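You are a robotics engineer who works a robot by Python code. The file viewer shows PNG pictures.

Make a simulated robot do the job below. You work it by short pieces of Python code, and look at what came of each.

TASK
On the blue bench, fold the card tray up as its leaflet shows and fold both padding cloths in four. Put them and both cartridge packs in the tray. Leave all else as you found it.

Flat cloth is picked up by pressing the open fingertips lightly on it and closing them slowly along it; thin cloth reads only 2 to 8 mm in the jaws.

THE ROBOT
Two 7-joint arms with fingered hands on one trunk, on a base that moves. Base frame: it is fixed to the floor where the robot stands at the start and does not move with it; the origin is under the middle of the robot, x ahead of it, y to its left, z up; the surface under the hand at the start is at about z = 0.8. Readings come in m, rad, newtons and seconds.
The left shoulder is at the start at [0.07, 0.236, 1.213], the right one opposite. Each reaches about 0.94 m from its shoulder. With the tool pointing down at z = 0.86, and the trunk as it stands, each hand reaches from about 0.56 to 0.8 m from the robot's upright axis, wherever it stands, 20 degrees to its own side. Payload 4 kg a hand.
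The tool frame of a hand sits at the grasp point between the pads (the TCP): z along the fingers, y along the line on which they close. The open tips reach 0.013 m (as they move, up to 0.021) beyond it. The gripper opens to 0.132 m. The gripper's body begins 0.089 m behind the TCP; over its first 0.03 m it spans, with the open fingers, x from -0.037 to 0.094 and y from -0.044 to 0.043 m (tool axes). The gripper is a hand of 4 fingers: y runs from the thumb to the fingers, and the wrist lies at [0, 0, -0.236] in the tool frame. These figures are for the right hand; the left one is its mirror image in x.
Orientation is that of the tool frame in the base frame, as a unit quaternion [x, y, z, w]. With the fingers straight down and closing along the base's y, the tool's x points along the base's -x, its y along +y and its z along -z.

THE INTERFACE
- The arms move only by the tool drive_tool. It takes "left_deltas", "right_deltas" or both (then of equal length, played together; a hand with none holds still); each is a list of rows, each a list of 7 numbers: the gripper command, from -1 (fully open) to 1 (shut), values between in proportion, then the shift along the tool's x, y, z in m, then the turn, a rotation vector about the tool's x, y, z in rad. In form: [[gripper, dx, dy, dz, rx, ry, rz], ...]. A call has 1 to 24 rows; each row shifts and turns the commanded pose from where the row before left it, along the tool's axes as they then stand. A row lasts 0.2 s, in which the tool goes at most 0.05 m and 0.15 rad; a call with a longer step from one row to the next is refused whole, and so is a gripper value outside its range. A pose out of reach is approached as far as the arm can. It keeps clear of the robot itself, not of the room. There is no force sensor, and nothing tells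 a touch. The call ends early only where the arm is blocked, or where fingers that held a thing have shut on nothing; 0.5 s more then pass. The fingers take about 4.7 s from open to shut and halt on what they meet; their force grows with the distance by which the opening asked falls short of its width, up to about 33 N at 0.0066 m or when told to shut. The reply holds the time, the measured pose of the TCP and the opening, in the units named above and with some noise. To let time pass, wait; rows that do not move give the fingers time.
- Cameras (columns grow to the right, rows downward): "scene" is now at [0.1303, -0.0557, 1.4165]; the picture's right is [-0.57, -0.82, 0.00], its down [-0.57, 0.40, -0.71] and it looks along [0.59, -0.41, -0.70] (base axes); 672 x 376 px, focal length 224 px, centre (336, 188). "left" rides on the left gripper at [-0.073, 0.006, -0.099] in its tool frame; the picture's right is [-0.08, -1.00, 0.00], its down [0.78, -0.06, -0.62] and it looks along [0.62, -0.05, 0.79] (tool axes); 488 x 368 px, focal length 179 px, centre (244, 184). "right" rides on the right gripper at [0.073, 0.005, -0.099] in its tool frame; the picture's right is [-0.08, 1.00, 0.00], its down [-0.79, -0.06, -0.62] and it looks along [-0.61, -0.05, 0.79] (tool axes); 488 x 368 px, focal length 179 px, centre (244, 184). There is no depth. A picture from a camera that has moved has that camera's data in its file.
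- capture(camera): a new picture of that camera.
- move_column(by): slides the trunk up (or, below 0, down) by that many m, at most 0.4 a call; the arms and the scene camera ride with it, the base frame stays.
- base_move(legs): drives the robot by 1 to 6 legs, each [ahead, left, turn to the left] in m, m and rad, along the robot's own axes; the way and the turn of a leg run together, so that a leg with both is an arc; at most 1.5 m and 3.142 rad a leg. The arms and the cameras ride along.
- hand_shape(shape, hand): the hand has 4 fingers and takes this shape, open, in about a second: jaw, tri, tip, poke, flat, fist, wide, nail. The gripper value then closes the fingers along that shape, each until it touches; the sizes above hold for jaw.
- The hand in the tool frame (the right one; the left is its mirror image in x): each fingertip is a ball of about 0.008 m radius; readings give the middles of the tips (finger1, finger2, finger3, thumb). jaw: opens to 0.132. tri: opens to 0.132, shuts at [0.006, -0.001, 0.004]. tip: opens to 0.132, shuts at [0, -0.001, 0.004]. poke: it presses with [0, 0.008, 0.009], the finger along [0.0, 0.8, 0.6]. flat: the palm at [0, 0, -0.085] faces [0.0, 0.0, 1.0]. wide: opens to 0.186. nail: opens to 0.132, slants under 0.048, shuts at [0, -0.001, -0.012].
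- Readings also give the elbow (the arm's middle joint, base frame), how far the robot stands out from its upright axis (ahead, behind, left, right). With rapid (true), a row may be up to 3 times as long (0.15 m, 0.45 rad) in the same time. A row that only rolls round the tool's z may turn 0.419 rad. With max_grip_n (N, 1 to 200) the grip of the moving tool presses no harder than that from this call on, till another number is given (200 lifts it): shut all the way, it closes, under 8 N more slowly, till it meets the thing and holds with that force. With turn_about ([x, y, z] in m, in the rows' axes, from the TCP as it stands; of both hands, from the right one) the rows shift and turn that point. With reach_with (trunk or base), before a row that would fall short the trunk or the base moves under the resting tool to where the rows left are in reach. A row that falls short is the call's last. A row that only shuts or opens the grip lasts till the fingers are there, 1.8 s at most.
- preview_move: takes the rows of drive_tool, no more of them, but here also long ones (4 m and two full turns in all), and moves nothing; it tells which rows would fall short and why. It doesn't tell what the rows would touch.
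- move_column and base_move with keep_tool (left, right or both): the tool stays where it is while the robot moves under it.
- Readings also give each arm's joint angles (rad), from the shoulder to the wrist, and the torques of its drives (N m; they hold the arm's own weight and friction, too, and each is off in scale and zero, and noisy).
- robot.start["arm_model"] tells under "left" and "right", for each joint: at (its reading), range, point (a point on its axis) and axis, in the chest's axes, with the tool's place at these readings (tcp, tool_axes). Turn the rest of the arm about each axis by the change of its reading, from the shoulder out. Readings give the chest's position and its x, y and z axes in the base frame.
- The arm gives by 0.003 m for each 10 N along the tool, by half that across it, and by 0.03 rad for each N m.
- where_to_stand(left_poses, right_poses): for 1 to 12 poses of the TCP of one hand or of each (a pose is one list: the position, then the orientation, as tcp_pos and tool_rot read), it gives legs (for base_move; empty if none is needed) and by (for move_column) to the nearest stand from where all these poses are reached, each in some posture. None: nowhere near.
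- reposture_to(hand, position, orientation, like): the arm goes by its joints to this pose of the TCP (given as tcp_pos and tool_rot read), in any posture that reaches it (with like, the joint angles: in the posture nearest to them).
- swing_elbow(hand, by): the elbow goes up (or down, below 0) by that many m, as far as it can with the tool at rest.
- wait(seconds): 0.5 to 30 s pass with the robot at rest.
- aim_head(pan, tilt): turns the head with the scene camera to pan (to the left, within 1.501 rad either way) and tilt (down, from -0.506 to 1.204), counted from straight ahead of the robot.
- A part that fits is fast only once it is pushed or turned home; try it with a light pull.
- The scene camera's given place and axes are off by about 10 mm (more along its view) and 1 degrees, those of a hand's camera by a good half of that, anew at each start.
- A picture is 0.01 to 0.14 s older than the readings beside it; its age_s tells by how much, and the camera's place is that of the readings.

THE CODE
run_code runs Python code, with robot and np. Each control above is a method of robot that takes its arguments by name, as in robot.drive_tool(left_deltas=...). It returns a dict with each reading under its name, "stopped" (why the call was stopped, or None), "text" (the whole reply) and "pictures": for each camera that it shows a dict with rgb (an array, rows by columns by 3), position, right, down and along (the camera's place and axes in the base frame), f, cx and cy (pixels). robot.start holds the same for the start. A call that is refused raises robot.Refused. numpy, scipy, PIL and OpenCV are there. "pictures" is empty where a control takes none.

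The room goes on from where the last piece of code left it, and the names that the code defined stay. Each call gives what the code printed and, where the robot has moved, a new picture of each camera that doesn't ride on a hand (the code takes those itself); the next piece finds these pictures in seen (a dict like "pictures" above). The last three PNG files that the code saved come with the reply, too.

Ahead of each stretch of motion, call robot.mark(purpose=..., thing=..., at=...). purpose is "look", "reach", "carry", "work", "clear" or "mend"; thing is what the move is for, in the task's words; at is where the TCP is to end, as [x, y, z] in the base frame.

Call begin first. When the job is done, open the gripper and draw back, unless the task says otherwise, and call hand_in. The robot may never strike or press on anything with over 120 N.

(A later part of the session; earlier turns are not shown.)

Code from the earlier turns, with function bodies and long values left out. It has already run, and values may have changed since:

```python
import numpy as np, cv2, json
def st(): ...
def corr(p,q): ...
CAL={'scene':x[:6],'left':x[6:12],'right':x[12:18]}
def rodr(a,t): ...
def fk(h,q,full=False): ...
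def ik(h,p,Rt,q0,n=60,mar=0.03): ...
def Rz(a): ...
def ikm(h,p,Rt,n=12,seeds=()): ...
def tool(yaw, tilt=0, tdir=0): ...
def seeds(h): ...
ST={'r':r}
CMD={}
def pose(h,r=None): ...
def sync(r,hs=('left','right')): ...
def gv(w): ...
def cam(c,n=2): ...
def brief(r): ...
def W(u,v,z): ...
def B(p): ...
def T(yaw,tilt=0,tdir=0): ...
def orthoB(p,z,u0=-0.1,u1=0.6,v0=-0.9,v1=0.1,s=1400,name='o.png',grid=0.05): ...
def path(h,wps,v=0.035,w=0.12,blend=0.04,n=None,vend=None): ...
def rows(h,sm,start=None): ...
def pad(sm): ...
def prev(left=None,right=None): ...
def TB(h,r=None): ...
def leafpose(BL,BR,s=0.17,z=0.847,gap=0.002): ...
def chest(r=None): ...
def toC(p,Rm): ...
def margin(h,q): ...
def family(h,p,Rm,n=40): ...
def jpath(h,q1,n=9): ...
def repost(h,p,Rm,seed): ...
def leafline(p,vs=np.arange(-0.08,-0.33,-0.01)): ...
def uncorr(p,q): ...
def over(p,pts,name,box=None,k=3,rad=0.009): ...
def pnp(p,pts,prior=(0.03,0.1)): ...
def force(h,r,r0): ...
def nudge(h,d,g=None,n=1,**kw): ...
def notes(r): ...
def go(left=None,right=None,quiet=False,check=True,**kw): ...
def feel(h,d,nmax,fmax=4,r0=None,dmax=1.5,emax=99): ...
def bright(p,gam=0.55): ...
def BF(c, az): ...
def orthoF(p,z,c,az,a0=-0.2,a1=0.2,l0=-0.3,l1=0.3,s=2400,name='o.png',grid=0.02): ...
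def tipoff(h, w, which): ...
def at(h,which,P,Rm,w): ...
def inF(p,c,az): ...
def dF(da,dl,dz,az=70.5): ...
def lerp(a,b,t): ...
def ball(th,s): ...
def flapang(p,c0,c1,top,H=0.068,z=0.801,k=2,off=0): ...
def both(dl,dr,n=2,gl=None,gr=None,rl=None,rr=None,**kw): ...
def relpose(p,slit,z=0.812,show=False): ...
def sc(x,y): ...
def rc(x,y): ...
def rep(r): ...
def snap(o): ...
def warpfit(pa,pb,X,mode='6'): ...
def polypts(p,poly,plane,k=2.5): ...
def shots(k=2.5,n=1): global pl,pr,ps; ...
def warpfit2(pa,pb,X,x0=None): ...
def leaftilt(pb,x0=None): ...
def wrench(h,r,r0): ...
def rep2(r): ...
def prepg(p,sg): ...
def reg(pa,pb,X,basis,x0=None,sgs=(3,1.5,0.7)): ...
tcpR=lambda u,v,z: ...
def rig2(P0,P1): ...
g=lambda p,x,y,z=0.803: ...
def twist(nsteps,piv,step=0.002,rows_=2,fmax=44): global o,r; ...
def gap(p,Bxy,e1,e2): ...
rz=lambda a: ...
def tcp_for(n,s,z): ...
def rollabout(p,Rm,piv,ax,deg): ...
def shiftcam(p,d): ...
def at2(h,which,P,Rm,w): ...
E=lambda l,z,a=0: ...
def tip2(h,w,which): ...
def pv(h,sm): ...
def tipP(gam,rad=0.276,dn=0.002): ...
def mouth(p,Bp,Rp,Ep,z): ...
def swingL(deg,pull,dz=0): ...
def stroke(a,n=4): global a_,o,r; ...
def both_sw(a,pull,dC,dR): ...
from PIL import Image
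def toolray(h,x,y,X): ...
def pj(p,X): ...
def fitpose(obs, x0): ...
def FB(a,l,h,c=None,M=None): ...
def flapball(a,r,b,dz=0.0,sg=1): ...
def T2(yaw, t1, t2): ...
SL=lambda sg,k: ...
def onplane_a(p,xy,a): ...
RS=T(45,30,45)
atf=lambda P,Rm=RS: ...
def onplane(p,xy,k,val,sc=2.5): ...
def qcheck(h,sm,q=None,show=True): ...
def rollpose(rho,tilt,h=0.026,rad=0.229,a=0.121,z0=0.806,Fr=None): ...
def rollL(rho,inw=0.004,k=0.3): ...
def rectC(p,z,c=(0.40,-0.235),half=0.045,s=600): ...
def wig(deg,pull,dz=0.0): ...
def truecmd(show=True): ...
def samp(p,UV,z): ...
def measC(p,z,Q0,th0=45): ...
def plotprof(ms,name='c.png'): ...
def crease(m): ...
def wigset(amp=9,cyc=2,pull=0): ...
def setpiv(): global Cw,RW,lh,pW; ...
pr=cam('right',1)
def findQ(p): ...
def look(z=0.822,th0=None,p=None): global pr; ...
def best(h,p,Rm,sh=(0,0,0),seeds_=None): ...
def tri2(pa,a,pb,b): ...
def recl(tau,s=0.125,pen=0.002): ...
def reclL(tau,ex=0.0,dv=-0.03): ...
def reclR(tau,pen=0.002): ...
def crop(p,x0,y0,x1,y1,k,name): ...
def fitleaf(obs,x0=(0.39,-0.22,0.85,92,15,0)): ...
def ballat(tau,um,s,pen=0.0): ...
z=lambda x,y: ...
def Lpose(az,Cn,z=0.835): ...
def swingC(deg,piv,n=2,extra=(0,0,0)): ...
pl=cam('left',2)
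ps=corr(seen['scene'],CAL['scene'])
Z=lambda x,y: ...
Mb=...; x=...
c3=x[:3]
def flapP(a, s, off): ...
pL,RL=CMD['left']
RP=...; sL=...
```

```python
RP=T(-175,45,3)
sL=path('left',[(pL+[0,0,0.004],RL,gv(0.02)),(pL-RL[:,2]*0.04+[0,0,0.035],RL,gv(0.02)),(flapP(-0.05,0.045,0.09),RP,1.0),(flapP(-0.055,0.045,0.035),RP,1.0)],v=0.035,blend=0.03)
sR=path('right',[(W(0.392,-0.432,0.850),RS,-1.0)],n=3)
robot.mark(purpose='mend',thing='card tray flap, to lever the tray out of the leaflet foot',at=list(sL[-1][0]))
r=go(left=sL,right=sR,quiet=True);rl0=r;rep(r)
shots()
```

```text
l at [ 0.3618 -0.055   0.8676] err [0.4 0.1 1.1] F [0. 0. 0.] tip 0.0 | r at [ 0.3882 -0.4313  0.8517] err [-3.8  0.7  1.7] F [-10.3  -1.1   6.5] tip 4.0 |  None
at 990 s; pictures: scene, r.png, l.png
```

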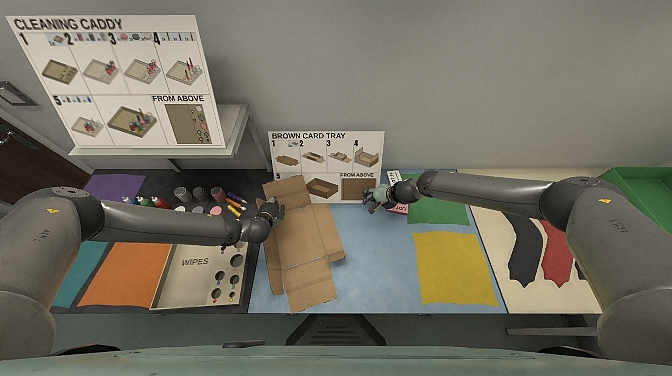

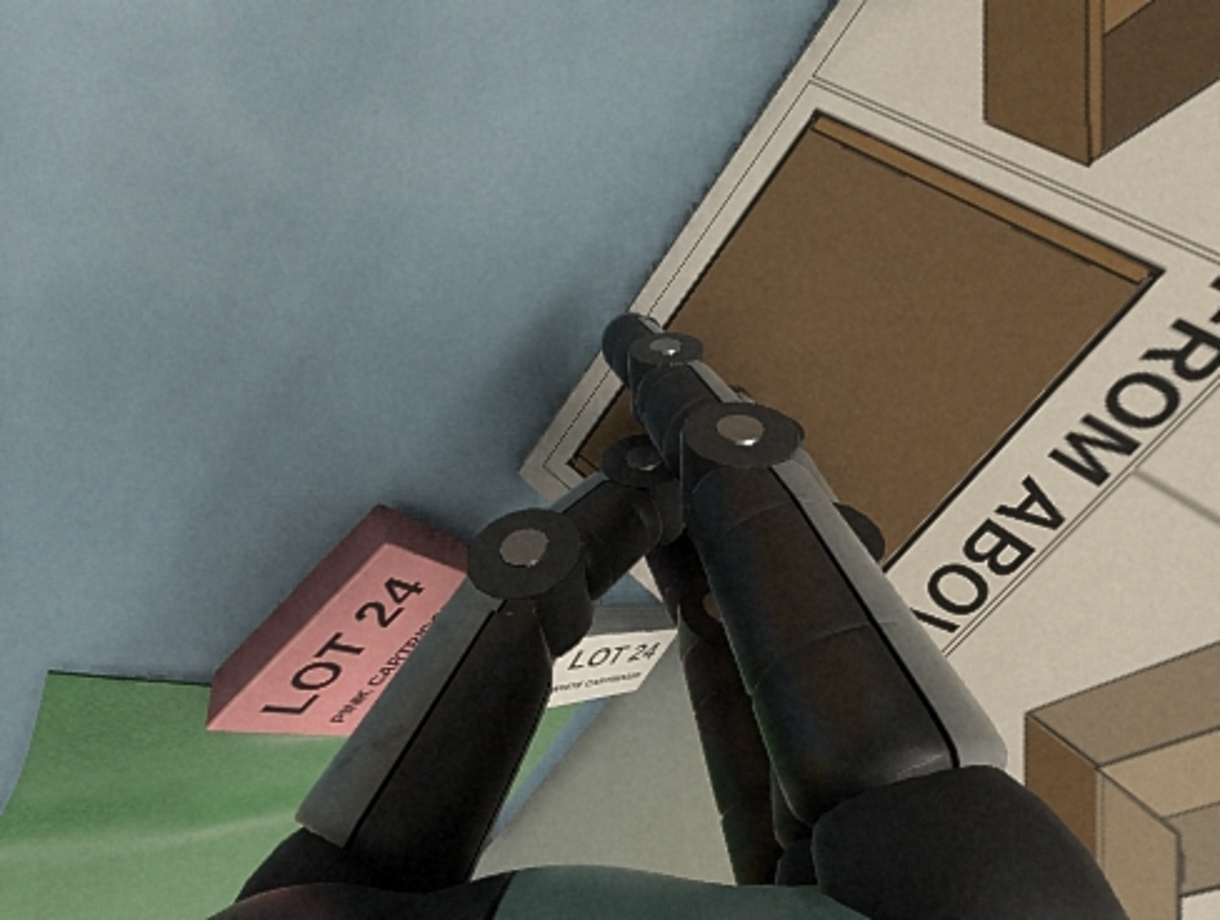

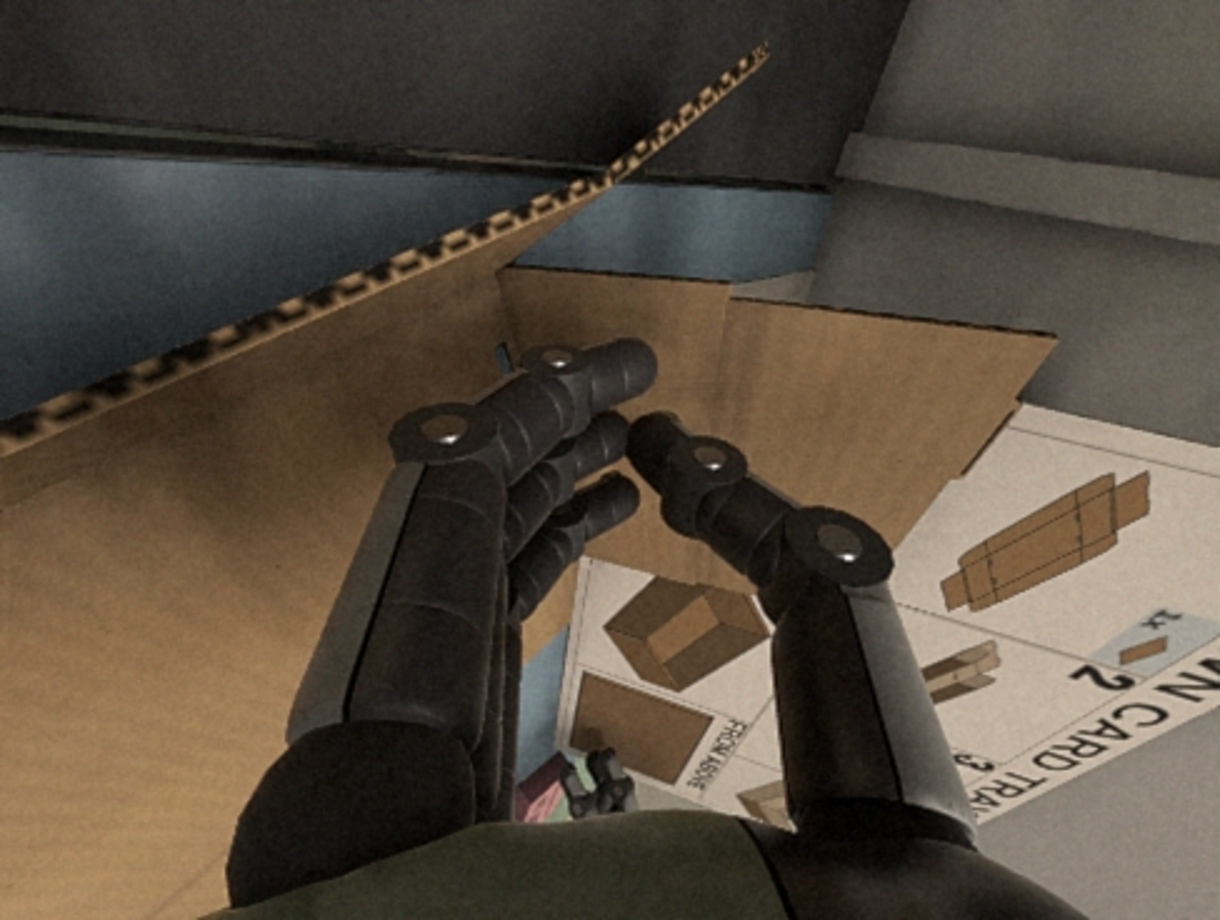

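```python
ps=corr(seen['scene'],CAL['scene'])
print('near-left corner',np.round(g(pl,500,268,0.811),4),' far-left corner',np.round(g(pl,586,556,0.811),4))
print('outer top near',[np.round(g(pl,730,282,z),4) for z in (0.866,0.872)])
p,Rm=pose('left');print(np.round([B(p+Rm@np.array(t)) for t in ST['r']['left_fingertips']],4))
crop(ps,230,160,400,320,7,'z2.png')
```

```text
near-left corner [ 0.3577 -0.0193  0.811 ]  far-left corner [ 0.4125 -0.1835  0.811 ]
outer top near [array([ 0.3924, -0.0111,  0.866 ]), array([ 0.3818, -0.0084,  0.872 ])]
[[ 0.3608 -0.0329  0.8598]
 [ 0.3605 -0.0552  0.8576]
 [ 0.3645 -0.0787  0.8622]
 [ 0.3682 -0.0545  0.8692]]
at 990 s; pictures: z2.png
```

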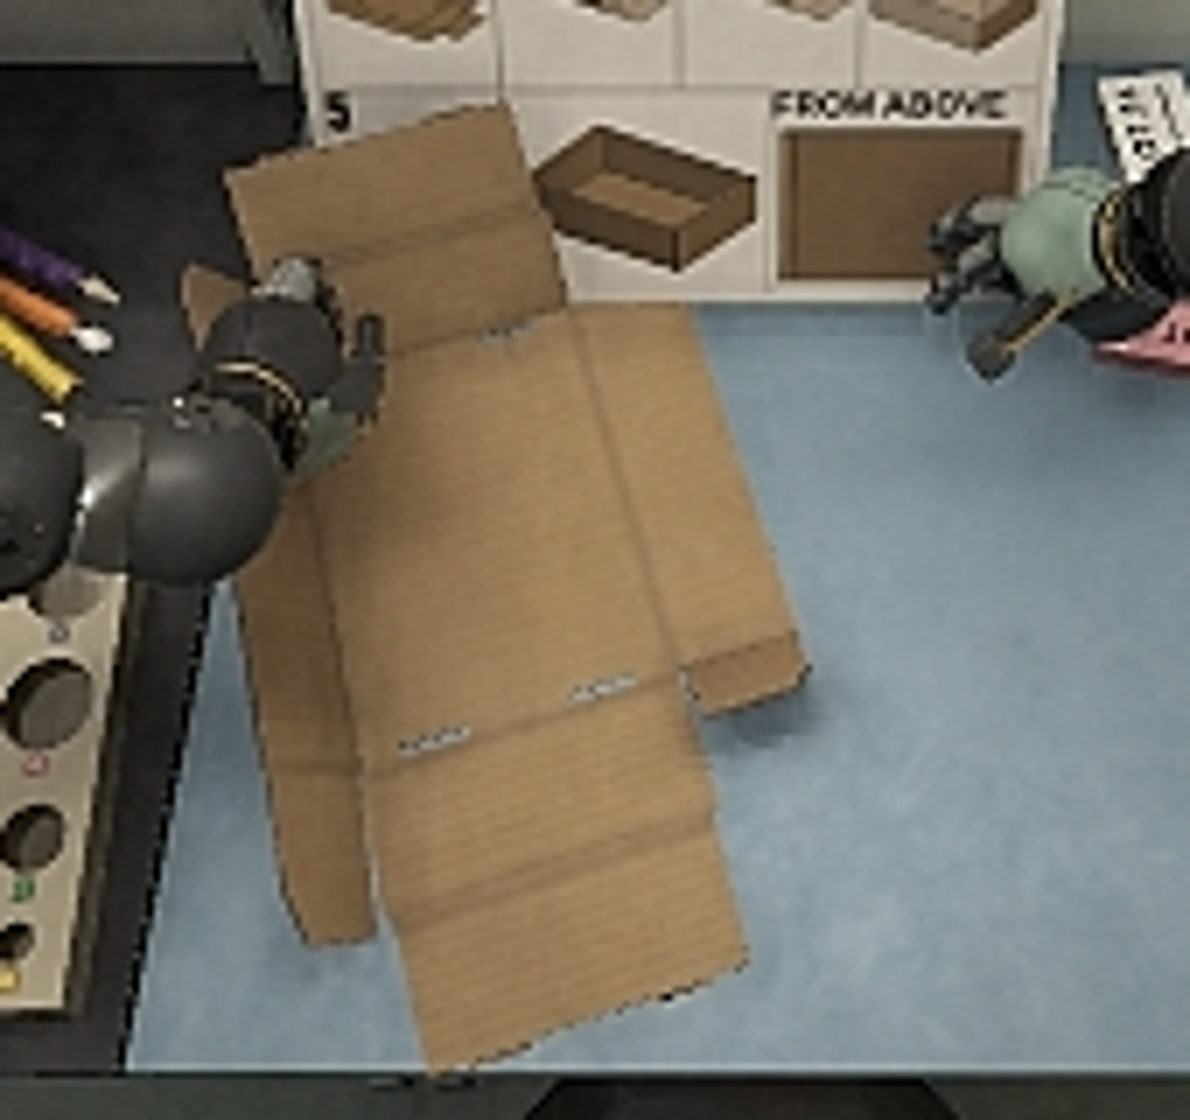

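```python
r=go(left=path('left',[(W(0.380,-0.044,0.853),RP,1.0)],n=2),quiet=True);rl0_=rl0;rep(r)
dP=np.array([0.985,0,-0.17])
for i,d in enumerate([0.01,0.008,0.006,0.005,0.005,0.004,0.004,0.004,0.004,0.004]):
    r=nudge('left',dP*d,n=1);F=rep(r)
    if np.linalg.norm(F['left'])>26:break
shots()
```

```text
l at [ 0.3729 -0.0493  0.8566] err [-7.1 -5.3  3.6] F [-16.2  -4.5  10.1] tip 2.3 | r at [ 0.3858 -0.4327  0.8522] err [-6.2 -0.7  2.2] F [-10.8  -1.1   5.6] tip 1.2 |  None
l at [ 0.3777 -0.0488  0.8536] err [-12.1  -4.8   2.3] F [-23.5  -3.5  11.2] tip 15.5 | r at [ 0.3861 -0.4322  0.8526] err [-5.9 -0.2  2.6] F [-9.5 -1.   5.2] tip 1.0 |  None
at 994 s; pictures: scene, r.png, l.png
```

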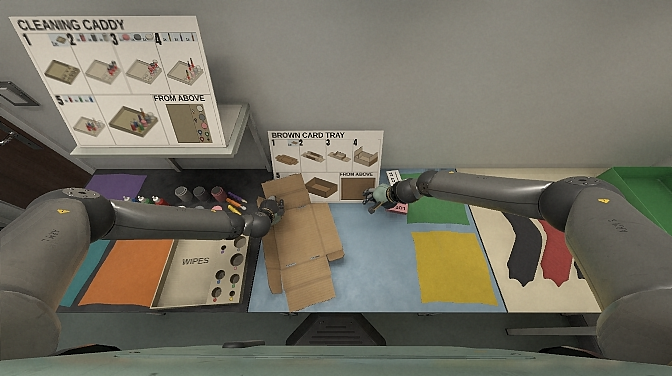

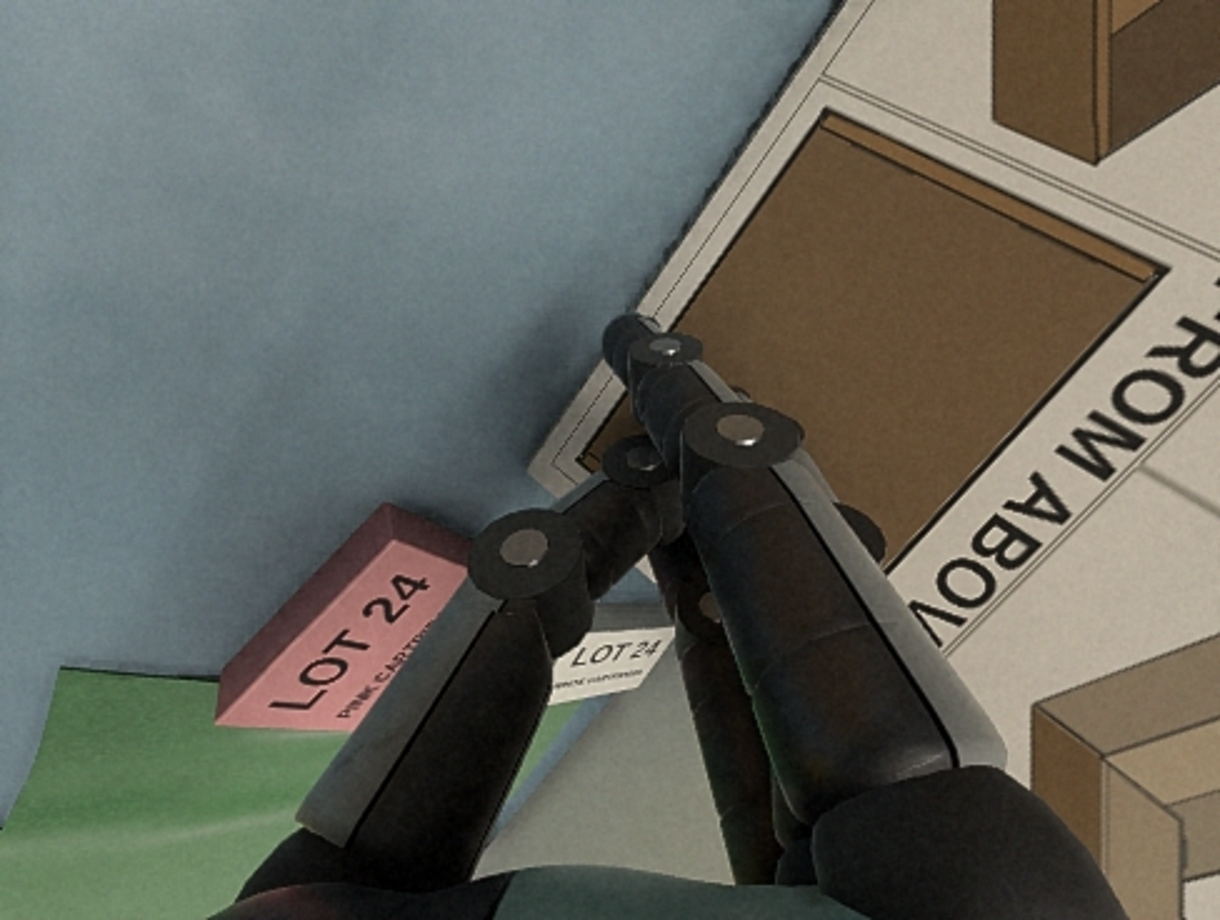

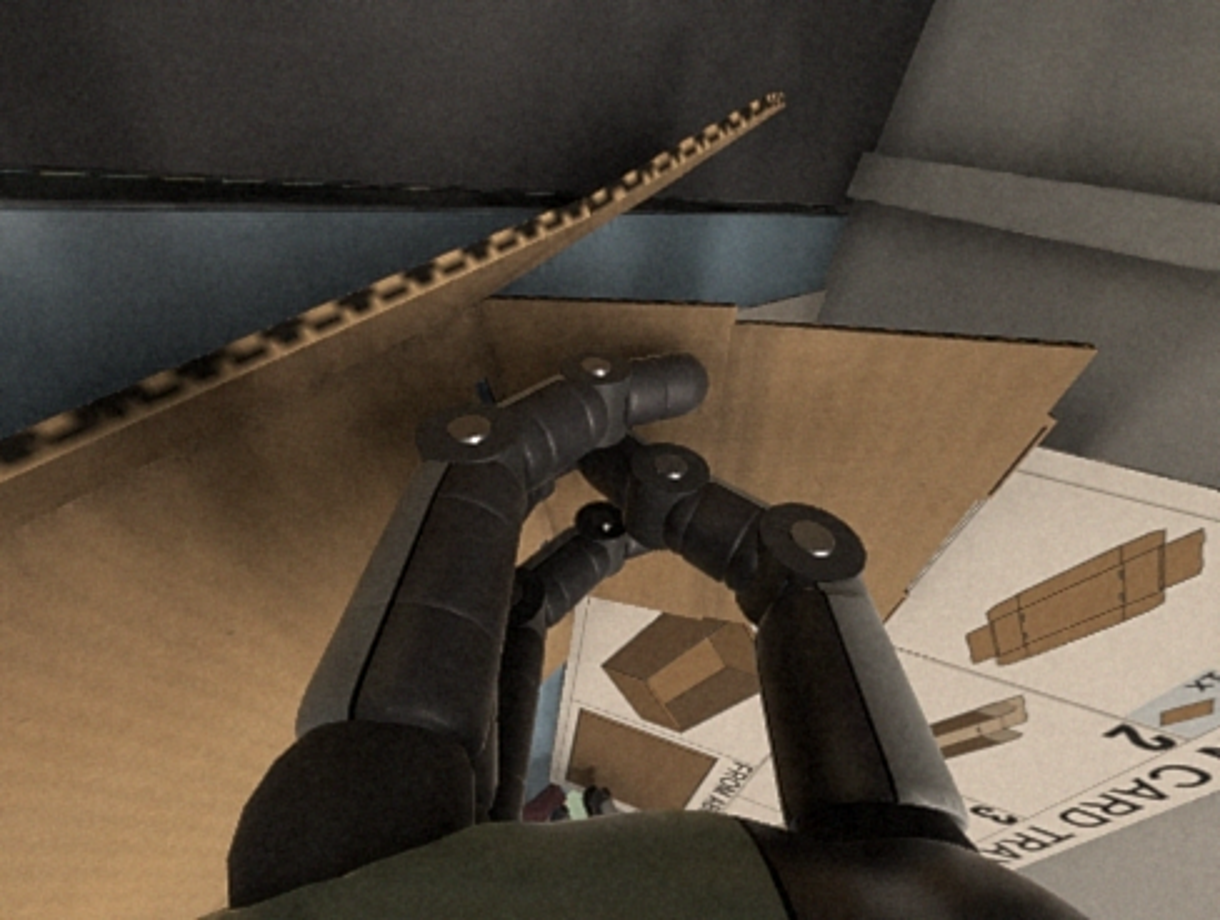

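```python
for i,d in enumerate([0.003,0.003,0.003,0.003,0.003,0.003]):
    r=nudge('left',(d,0,0.0012),n=1);F=rep(r)
    if np.linalg.norm(F['left'])>36:break
shots()
```

```text
l at [ 0.3858 -0.0472  0.8558] err [-7.1 -3.2  3.3] F [-16.5  -2.3  11.1] tip 12.8 | r at [ 0.3873 -0.4305  0.8519] err [-4.7  1.5  1.9] F [-8.5  0.8  4.8] tip 2.7 |  None
l at [ 0.3878 -0.0469  0.8561] err [-8.1 -2.9  2.4] F [-18.9  -1.1   9.8] tip 11.6 | r at [ 0.3877 -0.4302  0.8523] err [-4.3  1.8  2.3] F [-6.8  1.8  2. ] tip 2.7 |  None
l at [ 0.3896 -0.0467  0.8568] err [-9.2 -2.7  1.9] F [-19.8  -0.9   9.8] tip 10.5 | r at [ 0.3878 -0.4305  0.8517] err [-4.2  1.5  1.7] F [-6.5  0.7  2.4] tip 3.1 |  None
l at [ 0.3913 -0.0467  0.857 ] err [-10.6  -2.7   0.9] F [-22.4  -0.9  10.1] tip 14.6 | r at [ 0.3878 -0.4304  0.853 ] err [-4.2  1.6  3. ] F [-6.8  1.4  2.8] tip 1.9 |  None
l at [ 0.3935 -0.0467  0.8594] err [-11.4  -2.7   2.1] F [-24.   -0.8  11.1] tip 9.8 | r at [ 0.3874 -0.4307  0.8534] err [-4.6  1.3  3.4] F [-7.5  0.8  4.7] tip 1.1 |  None
l at [ 0.3965 -0.0466  0.8612] err [-11.3  -2.6   2.7] F [-24.8   0.4  13.9] tip 15.9 | r at [ 0.3879 -0.4303  0.853 ] err [-4.1  1.7  3. ] F [-5.4  0.7  1.8] tip 2.7 |  None
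at 1000 s; pictures: scene, r.png, l.png
```

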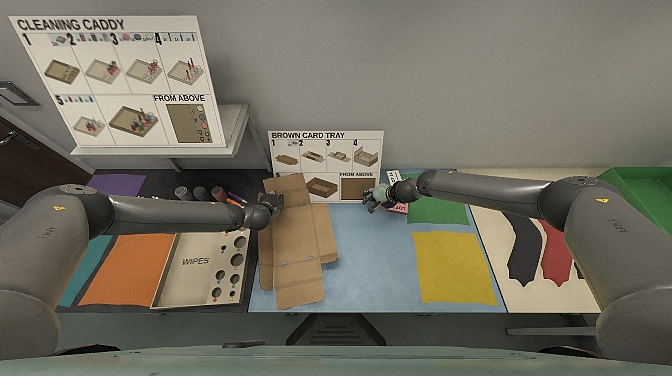

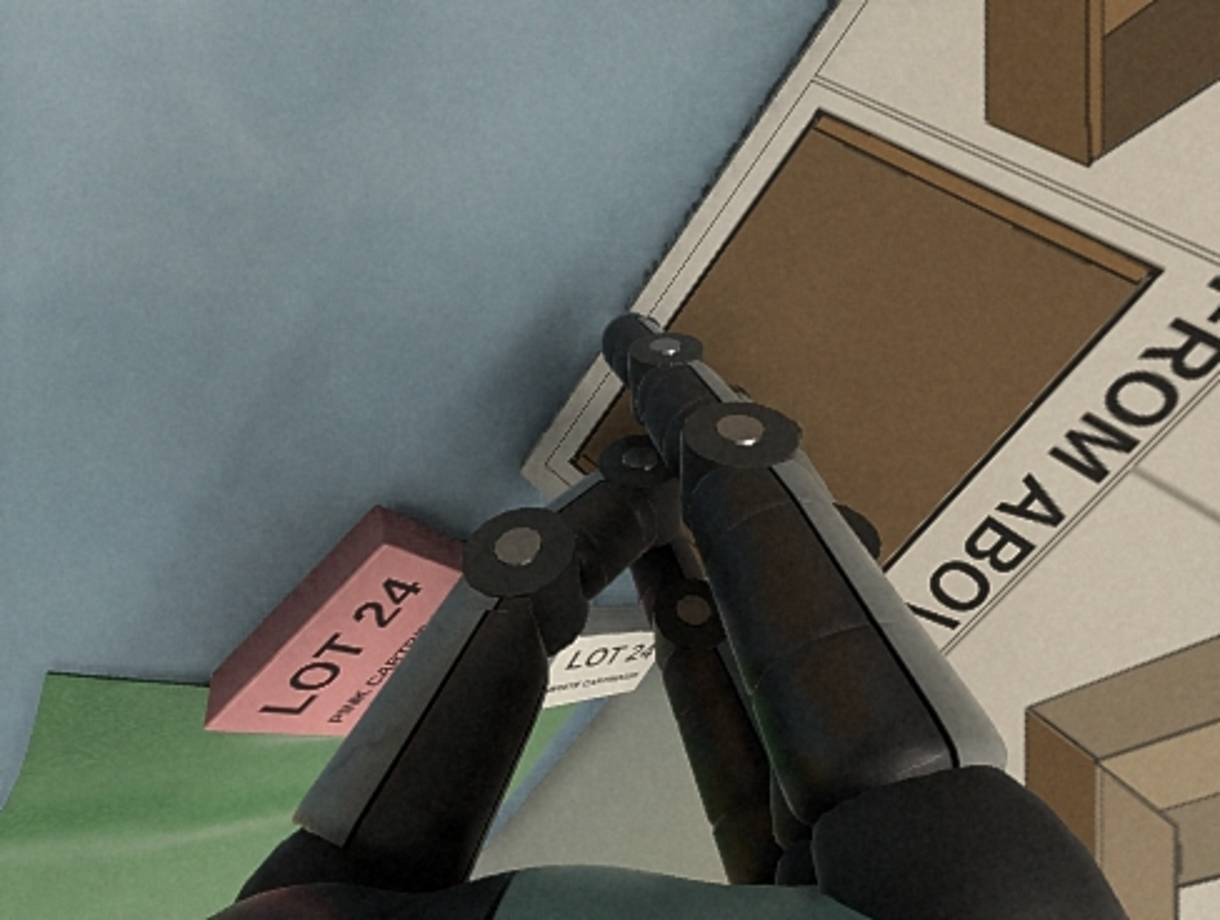

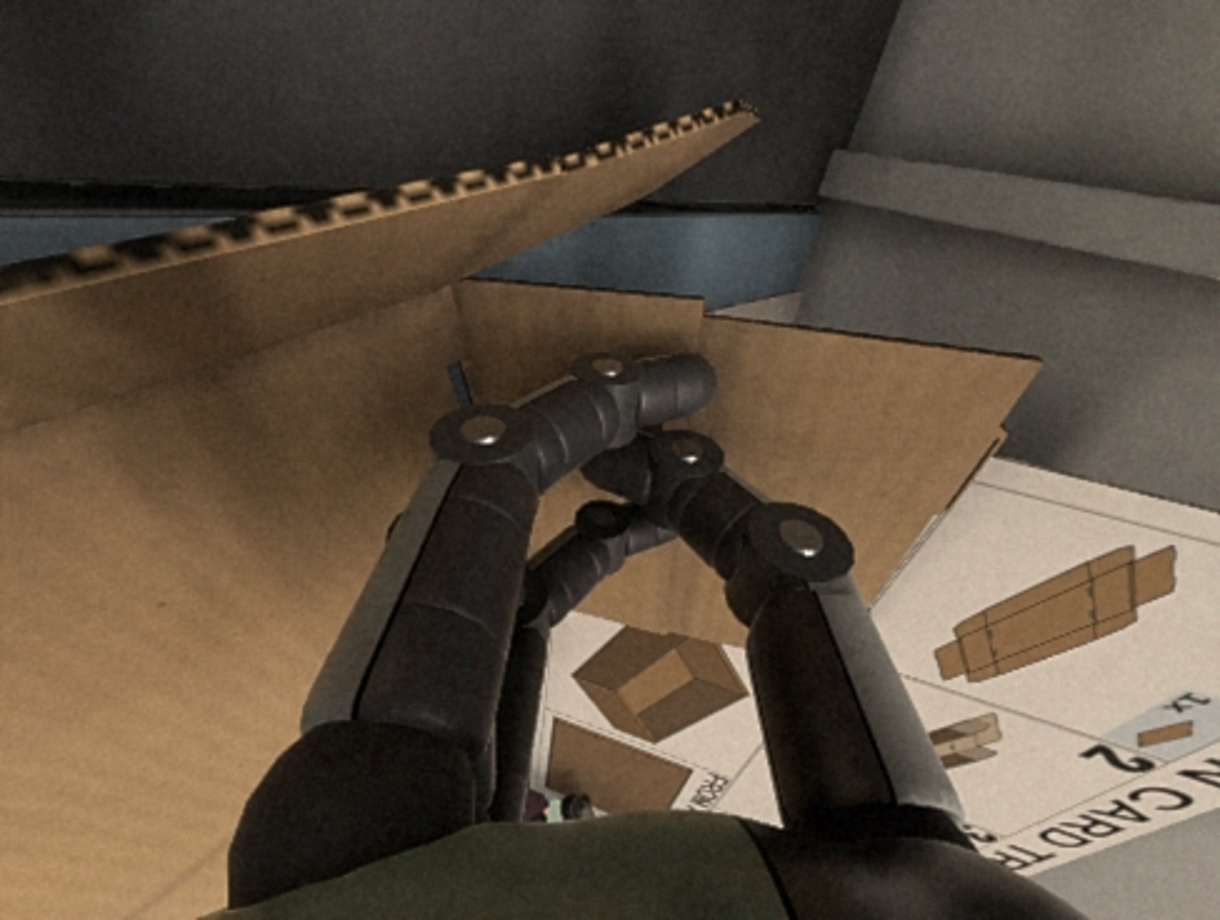

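```python
for i,d in enumerate([0.003]*7):
    r=nudge('left',(d,0,0.0005),n=1);F=rep(r)
    if np.linalg.norm(F['left'])>37:break
shots()
ps=cam('scene',1);crop(ps,230,160,400,320,7,'z2.png')
```

```text
l at [ 0.3983 -0.0472  0.8607] err [-12.5  -3.2   1.7] F [-25.   -1.   10.4] tip 10.6 | r at [ 0.3872 -0.4311  0.8534] err [-4.8  0.9  3.4] F [-7.4  0.2  3.9] tip 0.9 |  None
l at [ 0.3997 -0.0471  0.862 ] err [-14.1  -3.1   2.5] F [-28.1  -0.6  12.8] tip 10.4 | r at [ 0.3875 -0.4307  0.8538] err [-4.5  1.3  3.8] F [-6.5  0.4  3.9] tip 1.8 |  None
l at [ 0.401  -0.0468  0.862 ] err [-15.8  -2.8   2. ] F [-30.8  -0.2  14. ] tip 14.2 | r at [ 0.3879 -0.4309  0.8538] err [-4.1  1.1  3.8] F [-3.5  1.5  0.6] tip 3.1 |  None
l at [ 0.4022 -0.0466  0.8639] err [-17.6  -2.6   3.4] F [-33.5   0.5  16.4] tip 12.3 | r at [ 0.3877 -0.4313  0.8538] err [-4.3  0.7  3.8] F [-4.2 -0.2  2.5] tip 3.0 |  None
at 1007 s; pictures: scene, r.png, l.png, z2.png
```

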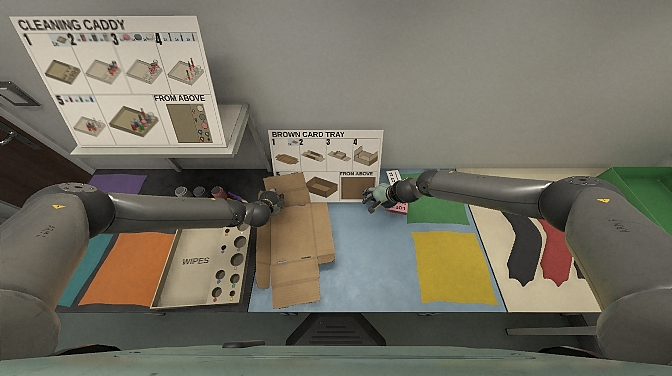

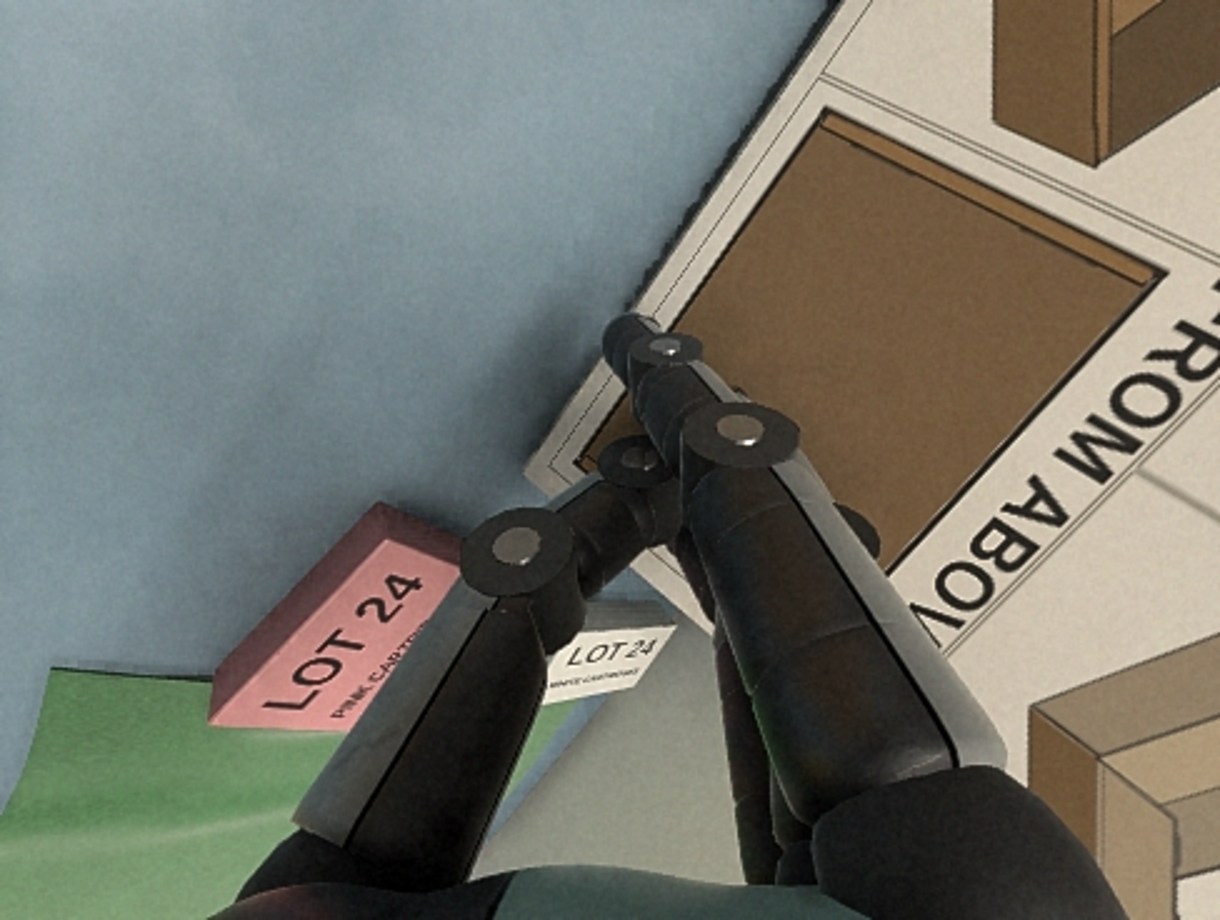

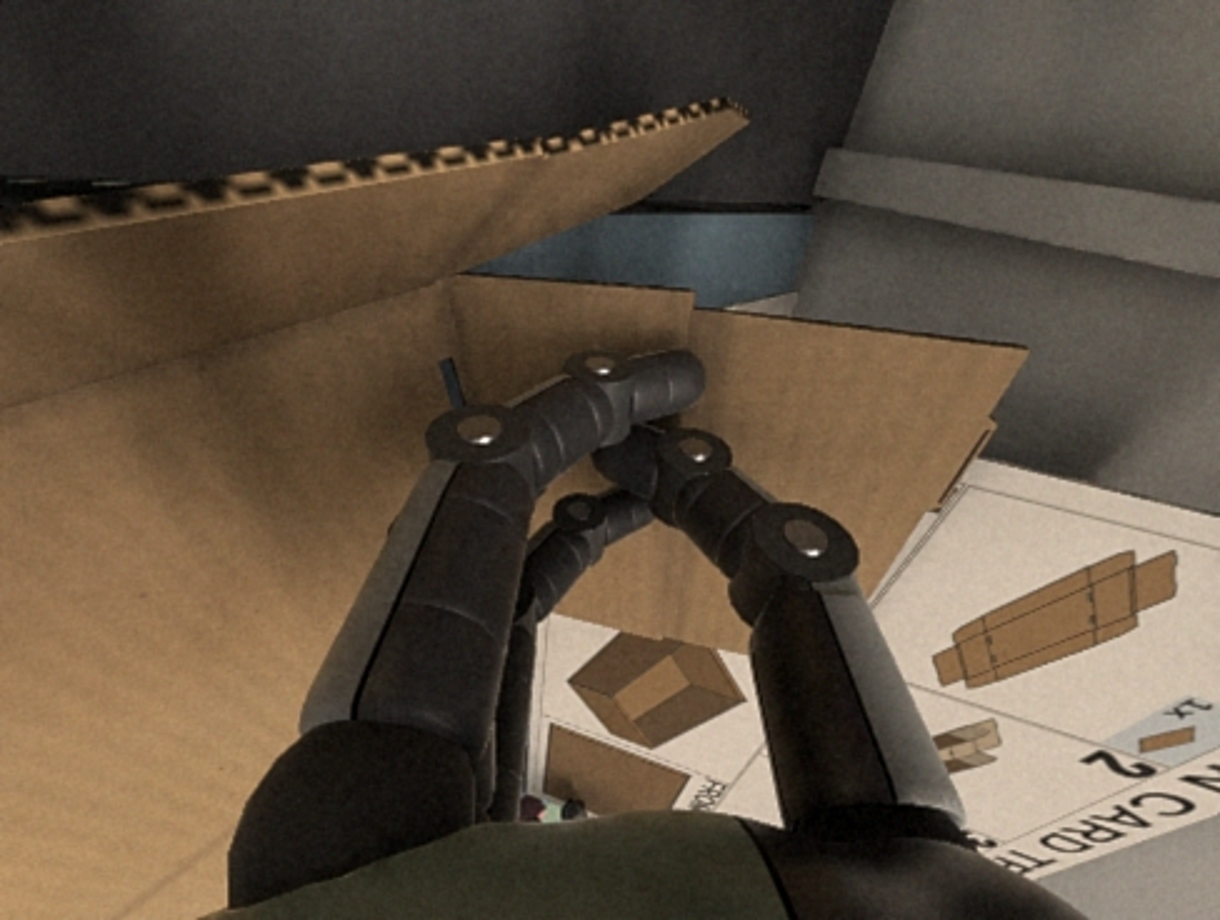

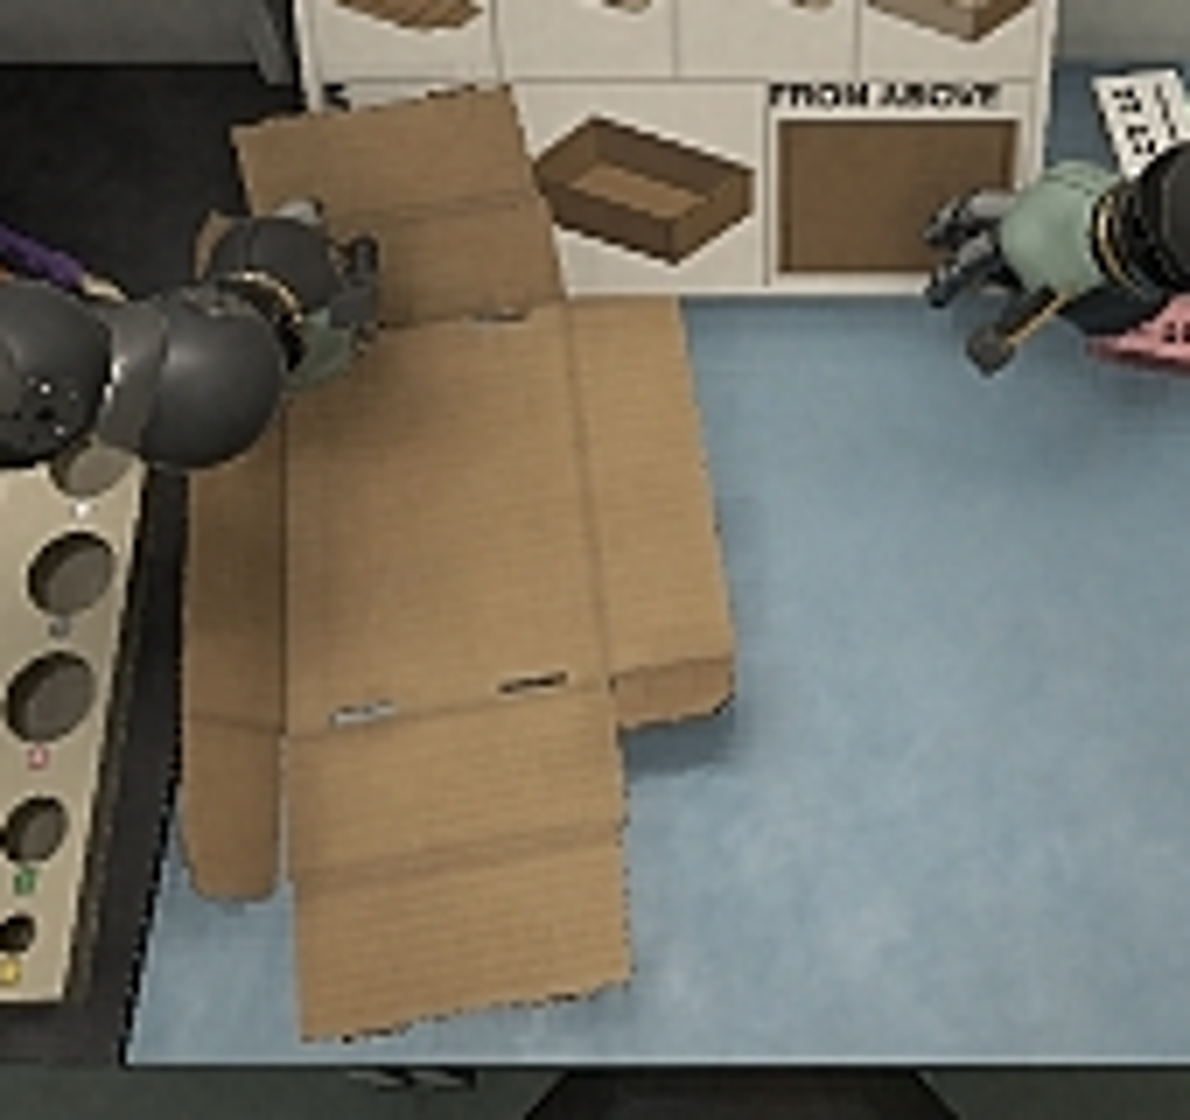

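```python
pR=CMD['right'][0]
sR=path('right',[(W(0.372,-0.425,0.858),RS,-1.0),(W(0.372,-0.335,0.856),RS,-1.0)],v=0.03)
robot.mark(purpose='mend',thing='leaflet, held beside the caught corner',at=list(sR[-1][0]))
r=go(right=sR,quiet=True);rep(r)
shots()
```

```text
l at [ 0.407  -0.0455  0.8619] err [-12.9  -1.5   1.4] F [-28.9   1.4  14.1] tip 15.6 | r at [ 0.3723 -0.3344  0.8561] err [0.3 0.6 0.1] F [-0.7 -1.5  0.6] tip 1.7 |  None
at 1009 s; pictures: scene, r.png, l.png
```

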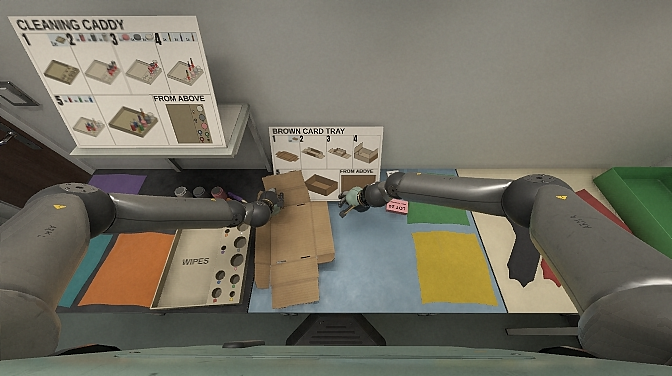

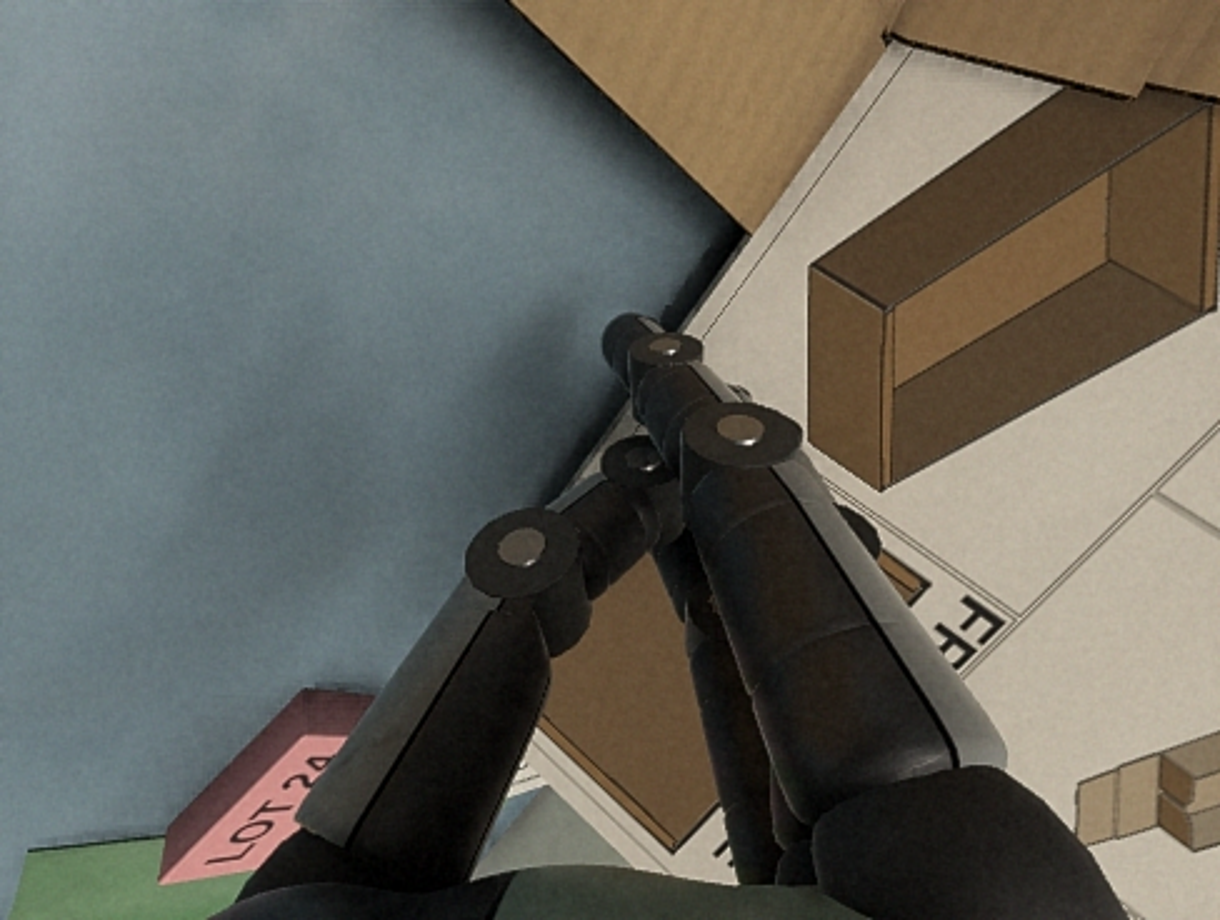

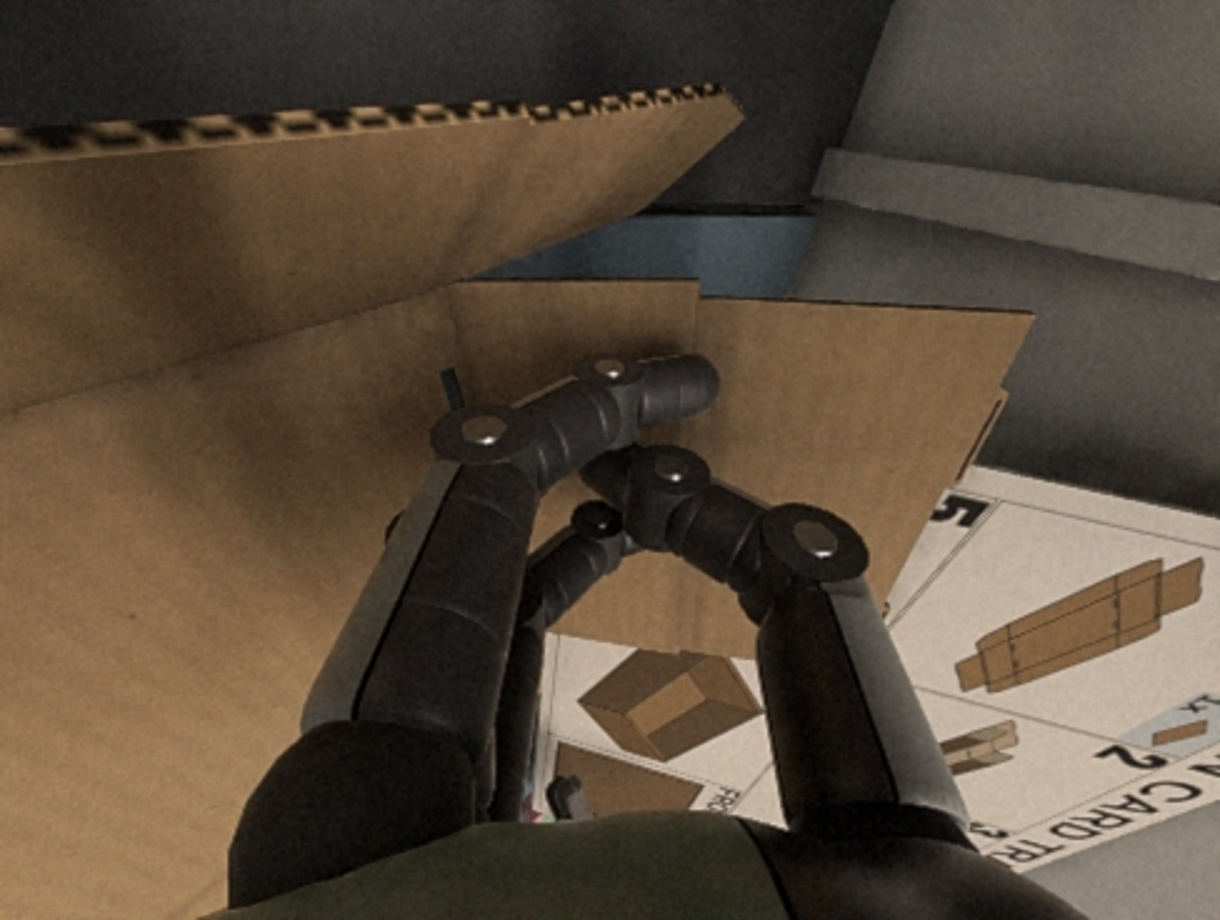

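```python
pr=cam('right',2)
im=pr['rgb'][0:130,260:400].astype(float)
Image.fromarray(np.clip((im-60)*2.0,0,255).astype(np.uint8)).resize((140*8,130*8),Image.BICUBIC).save('z1.png')
ps=corr(seen['scene'],CAL['scene'])
crop(ps,230,110,400,320,5,'z2.png')
```

```text
at 1011 s; pictures: z1.png, z2.png
```

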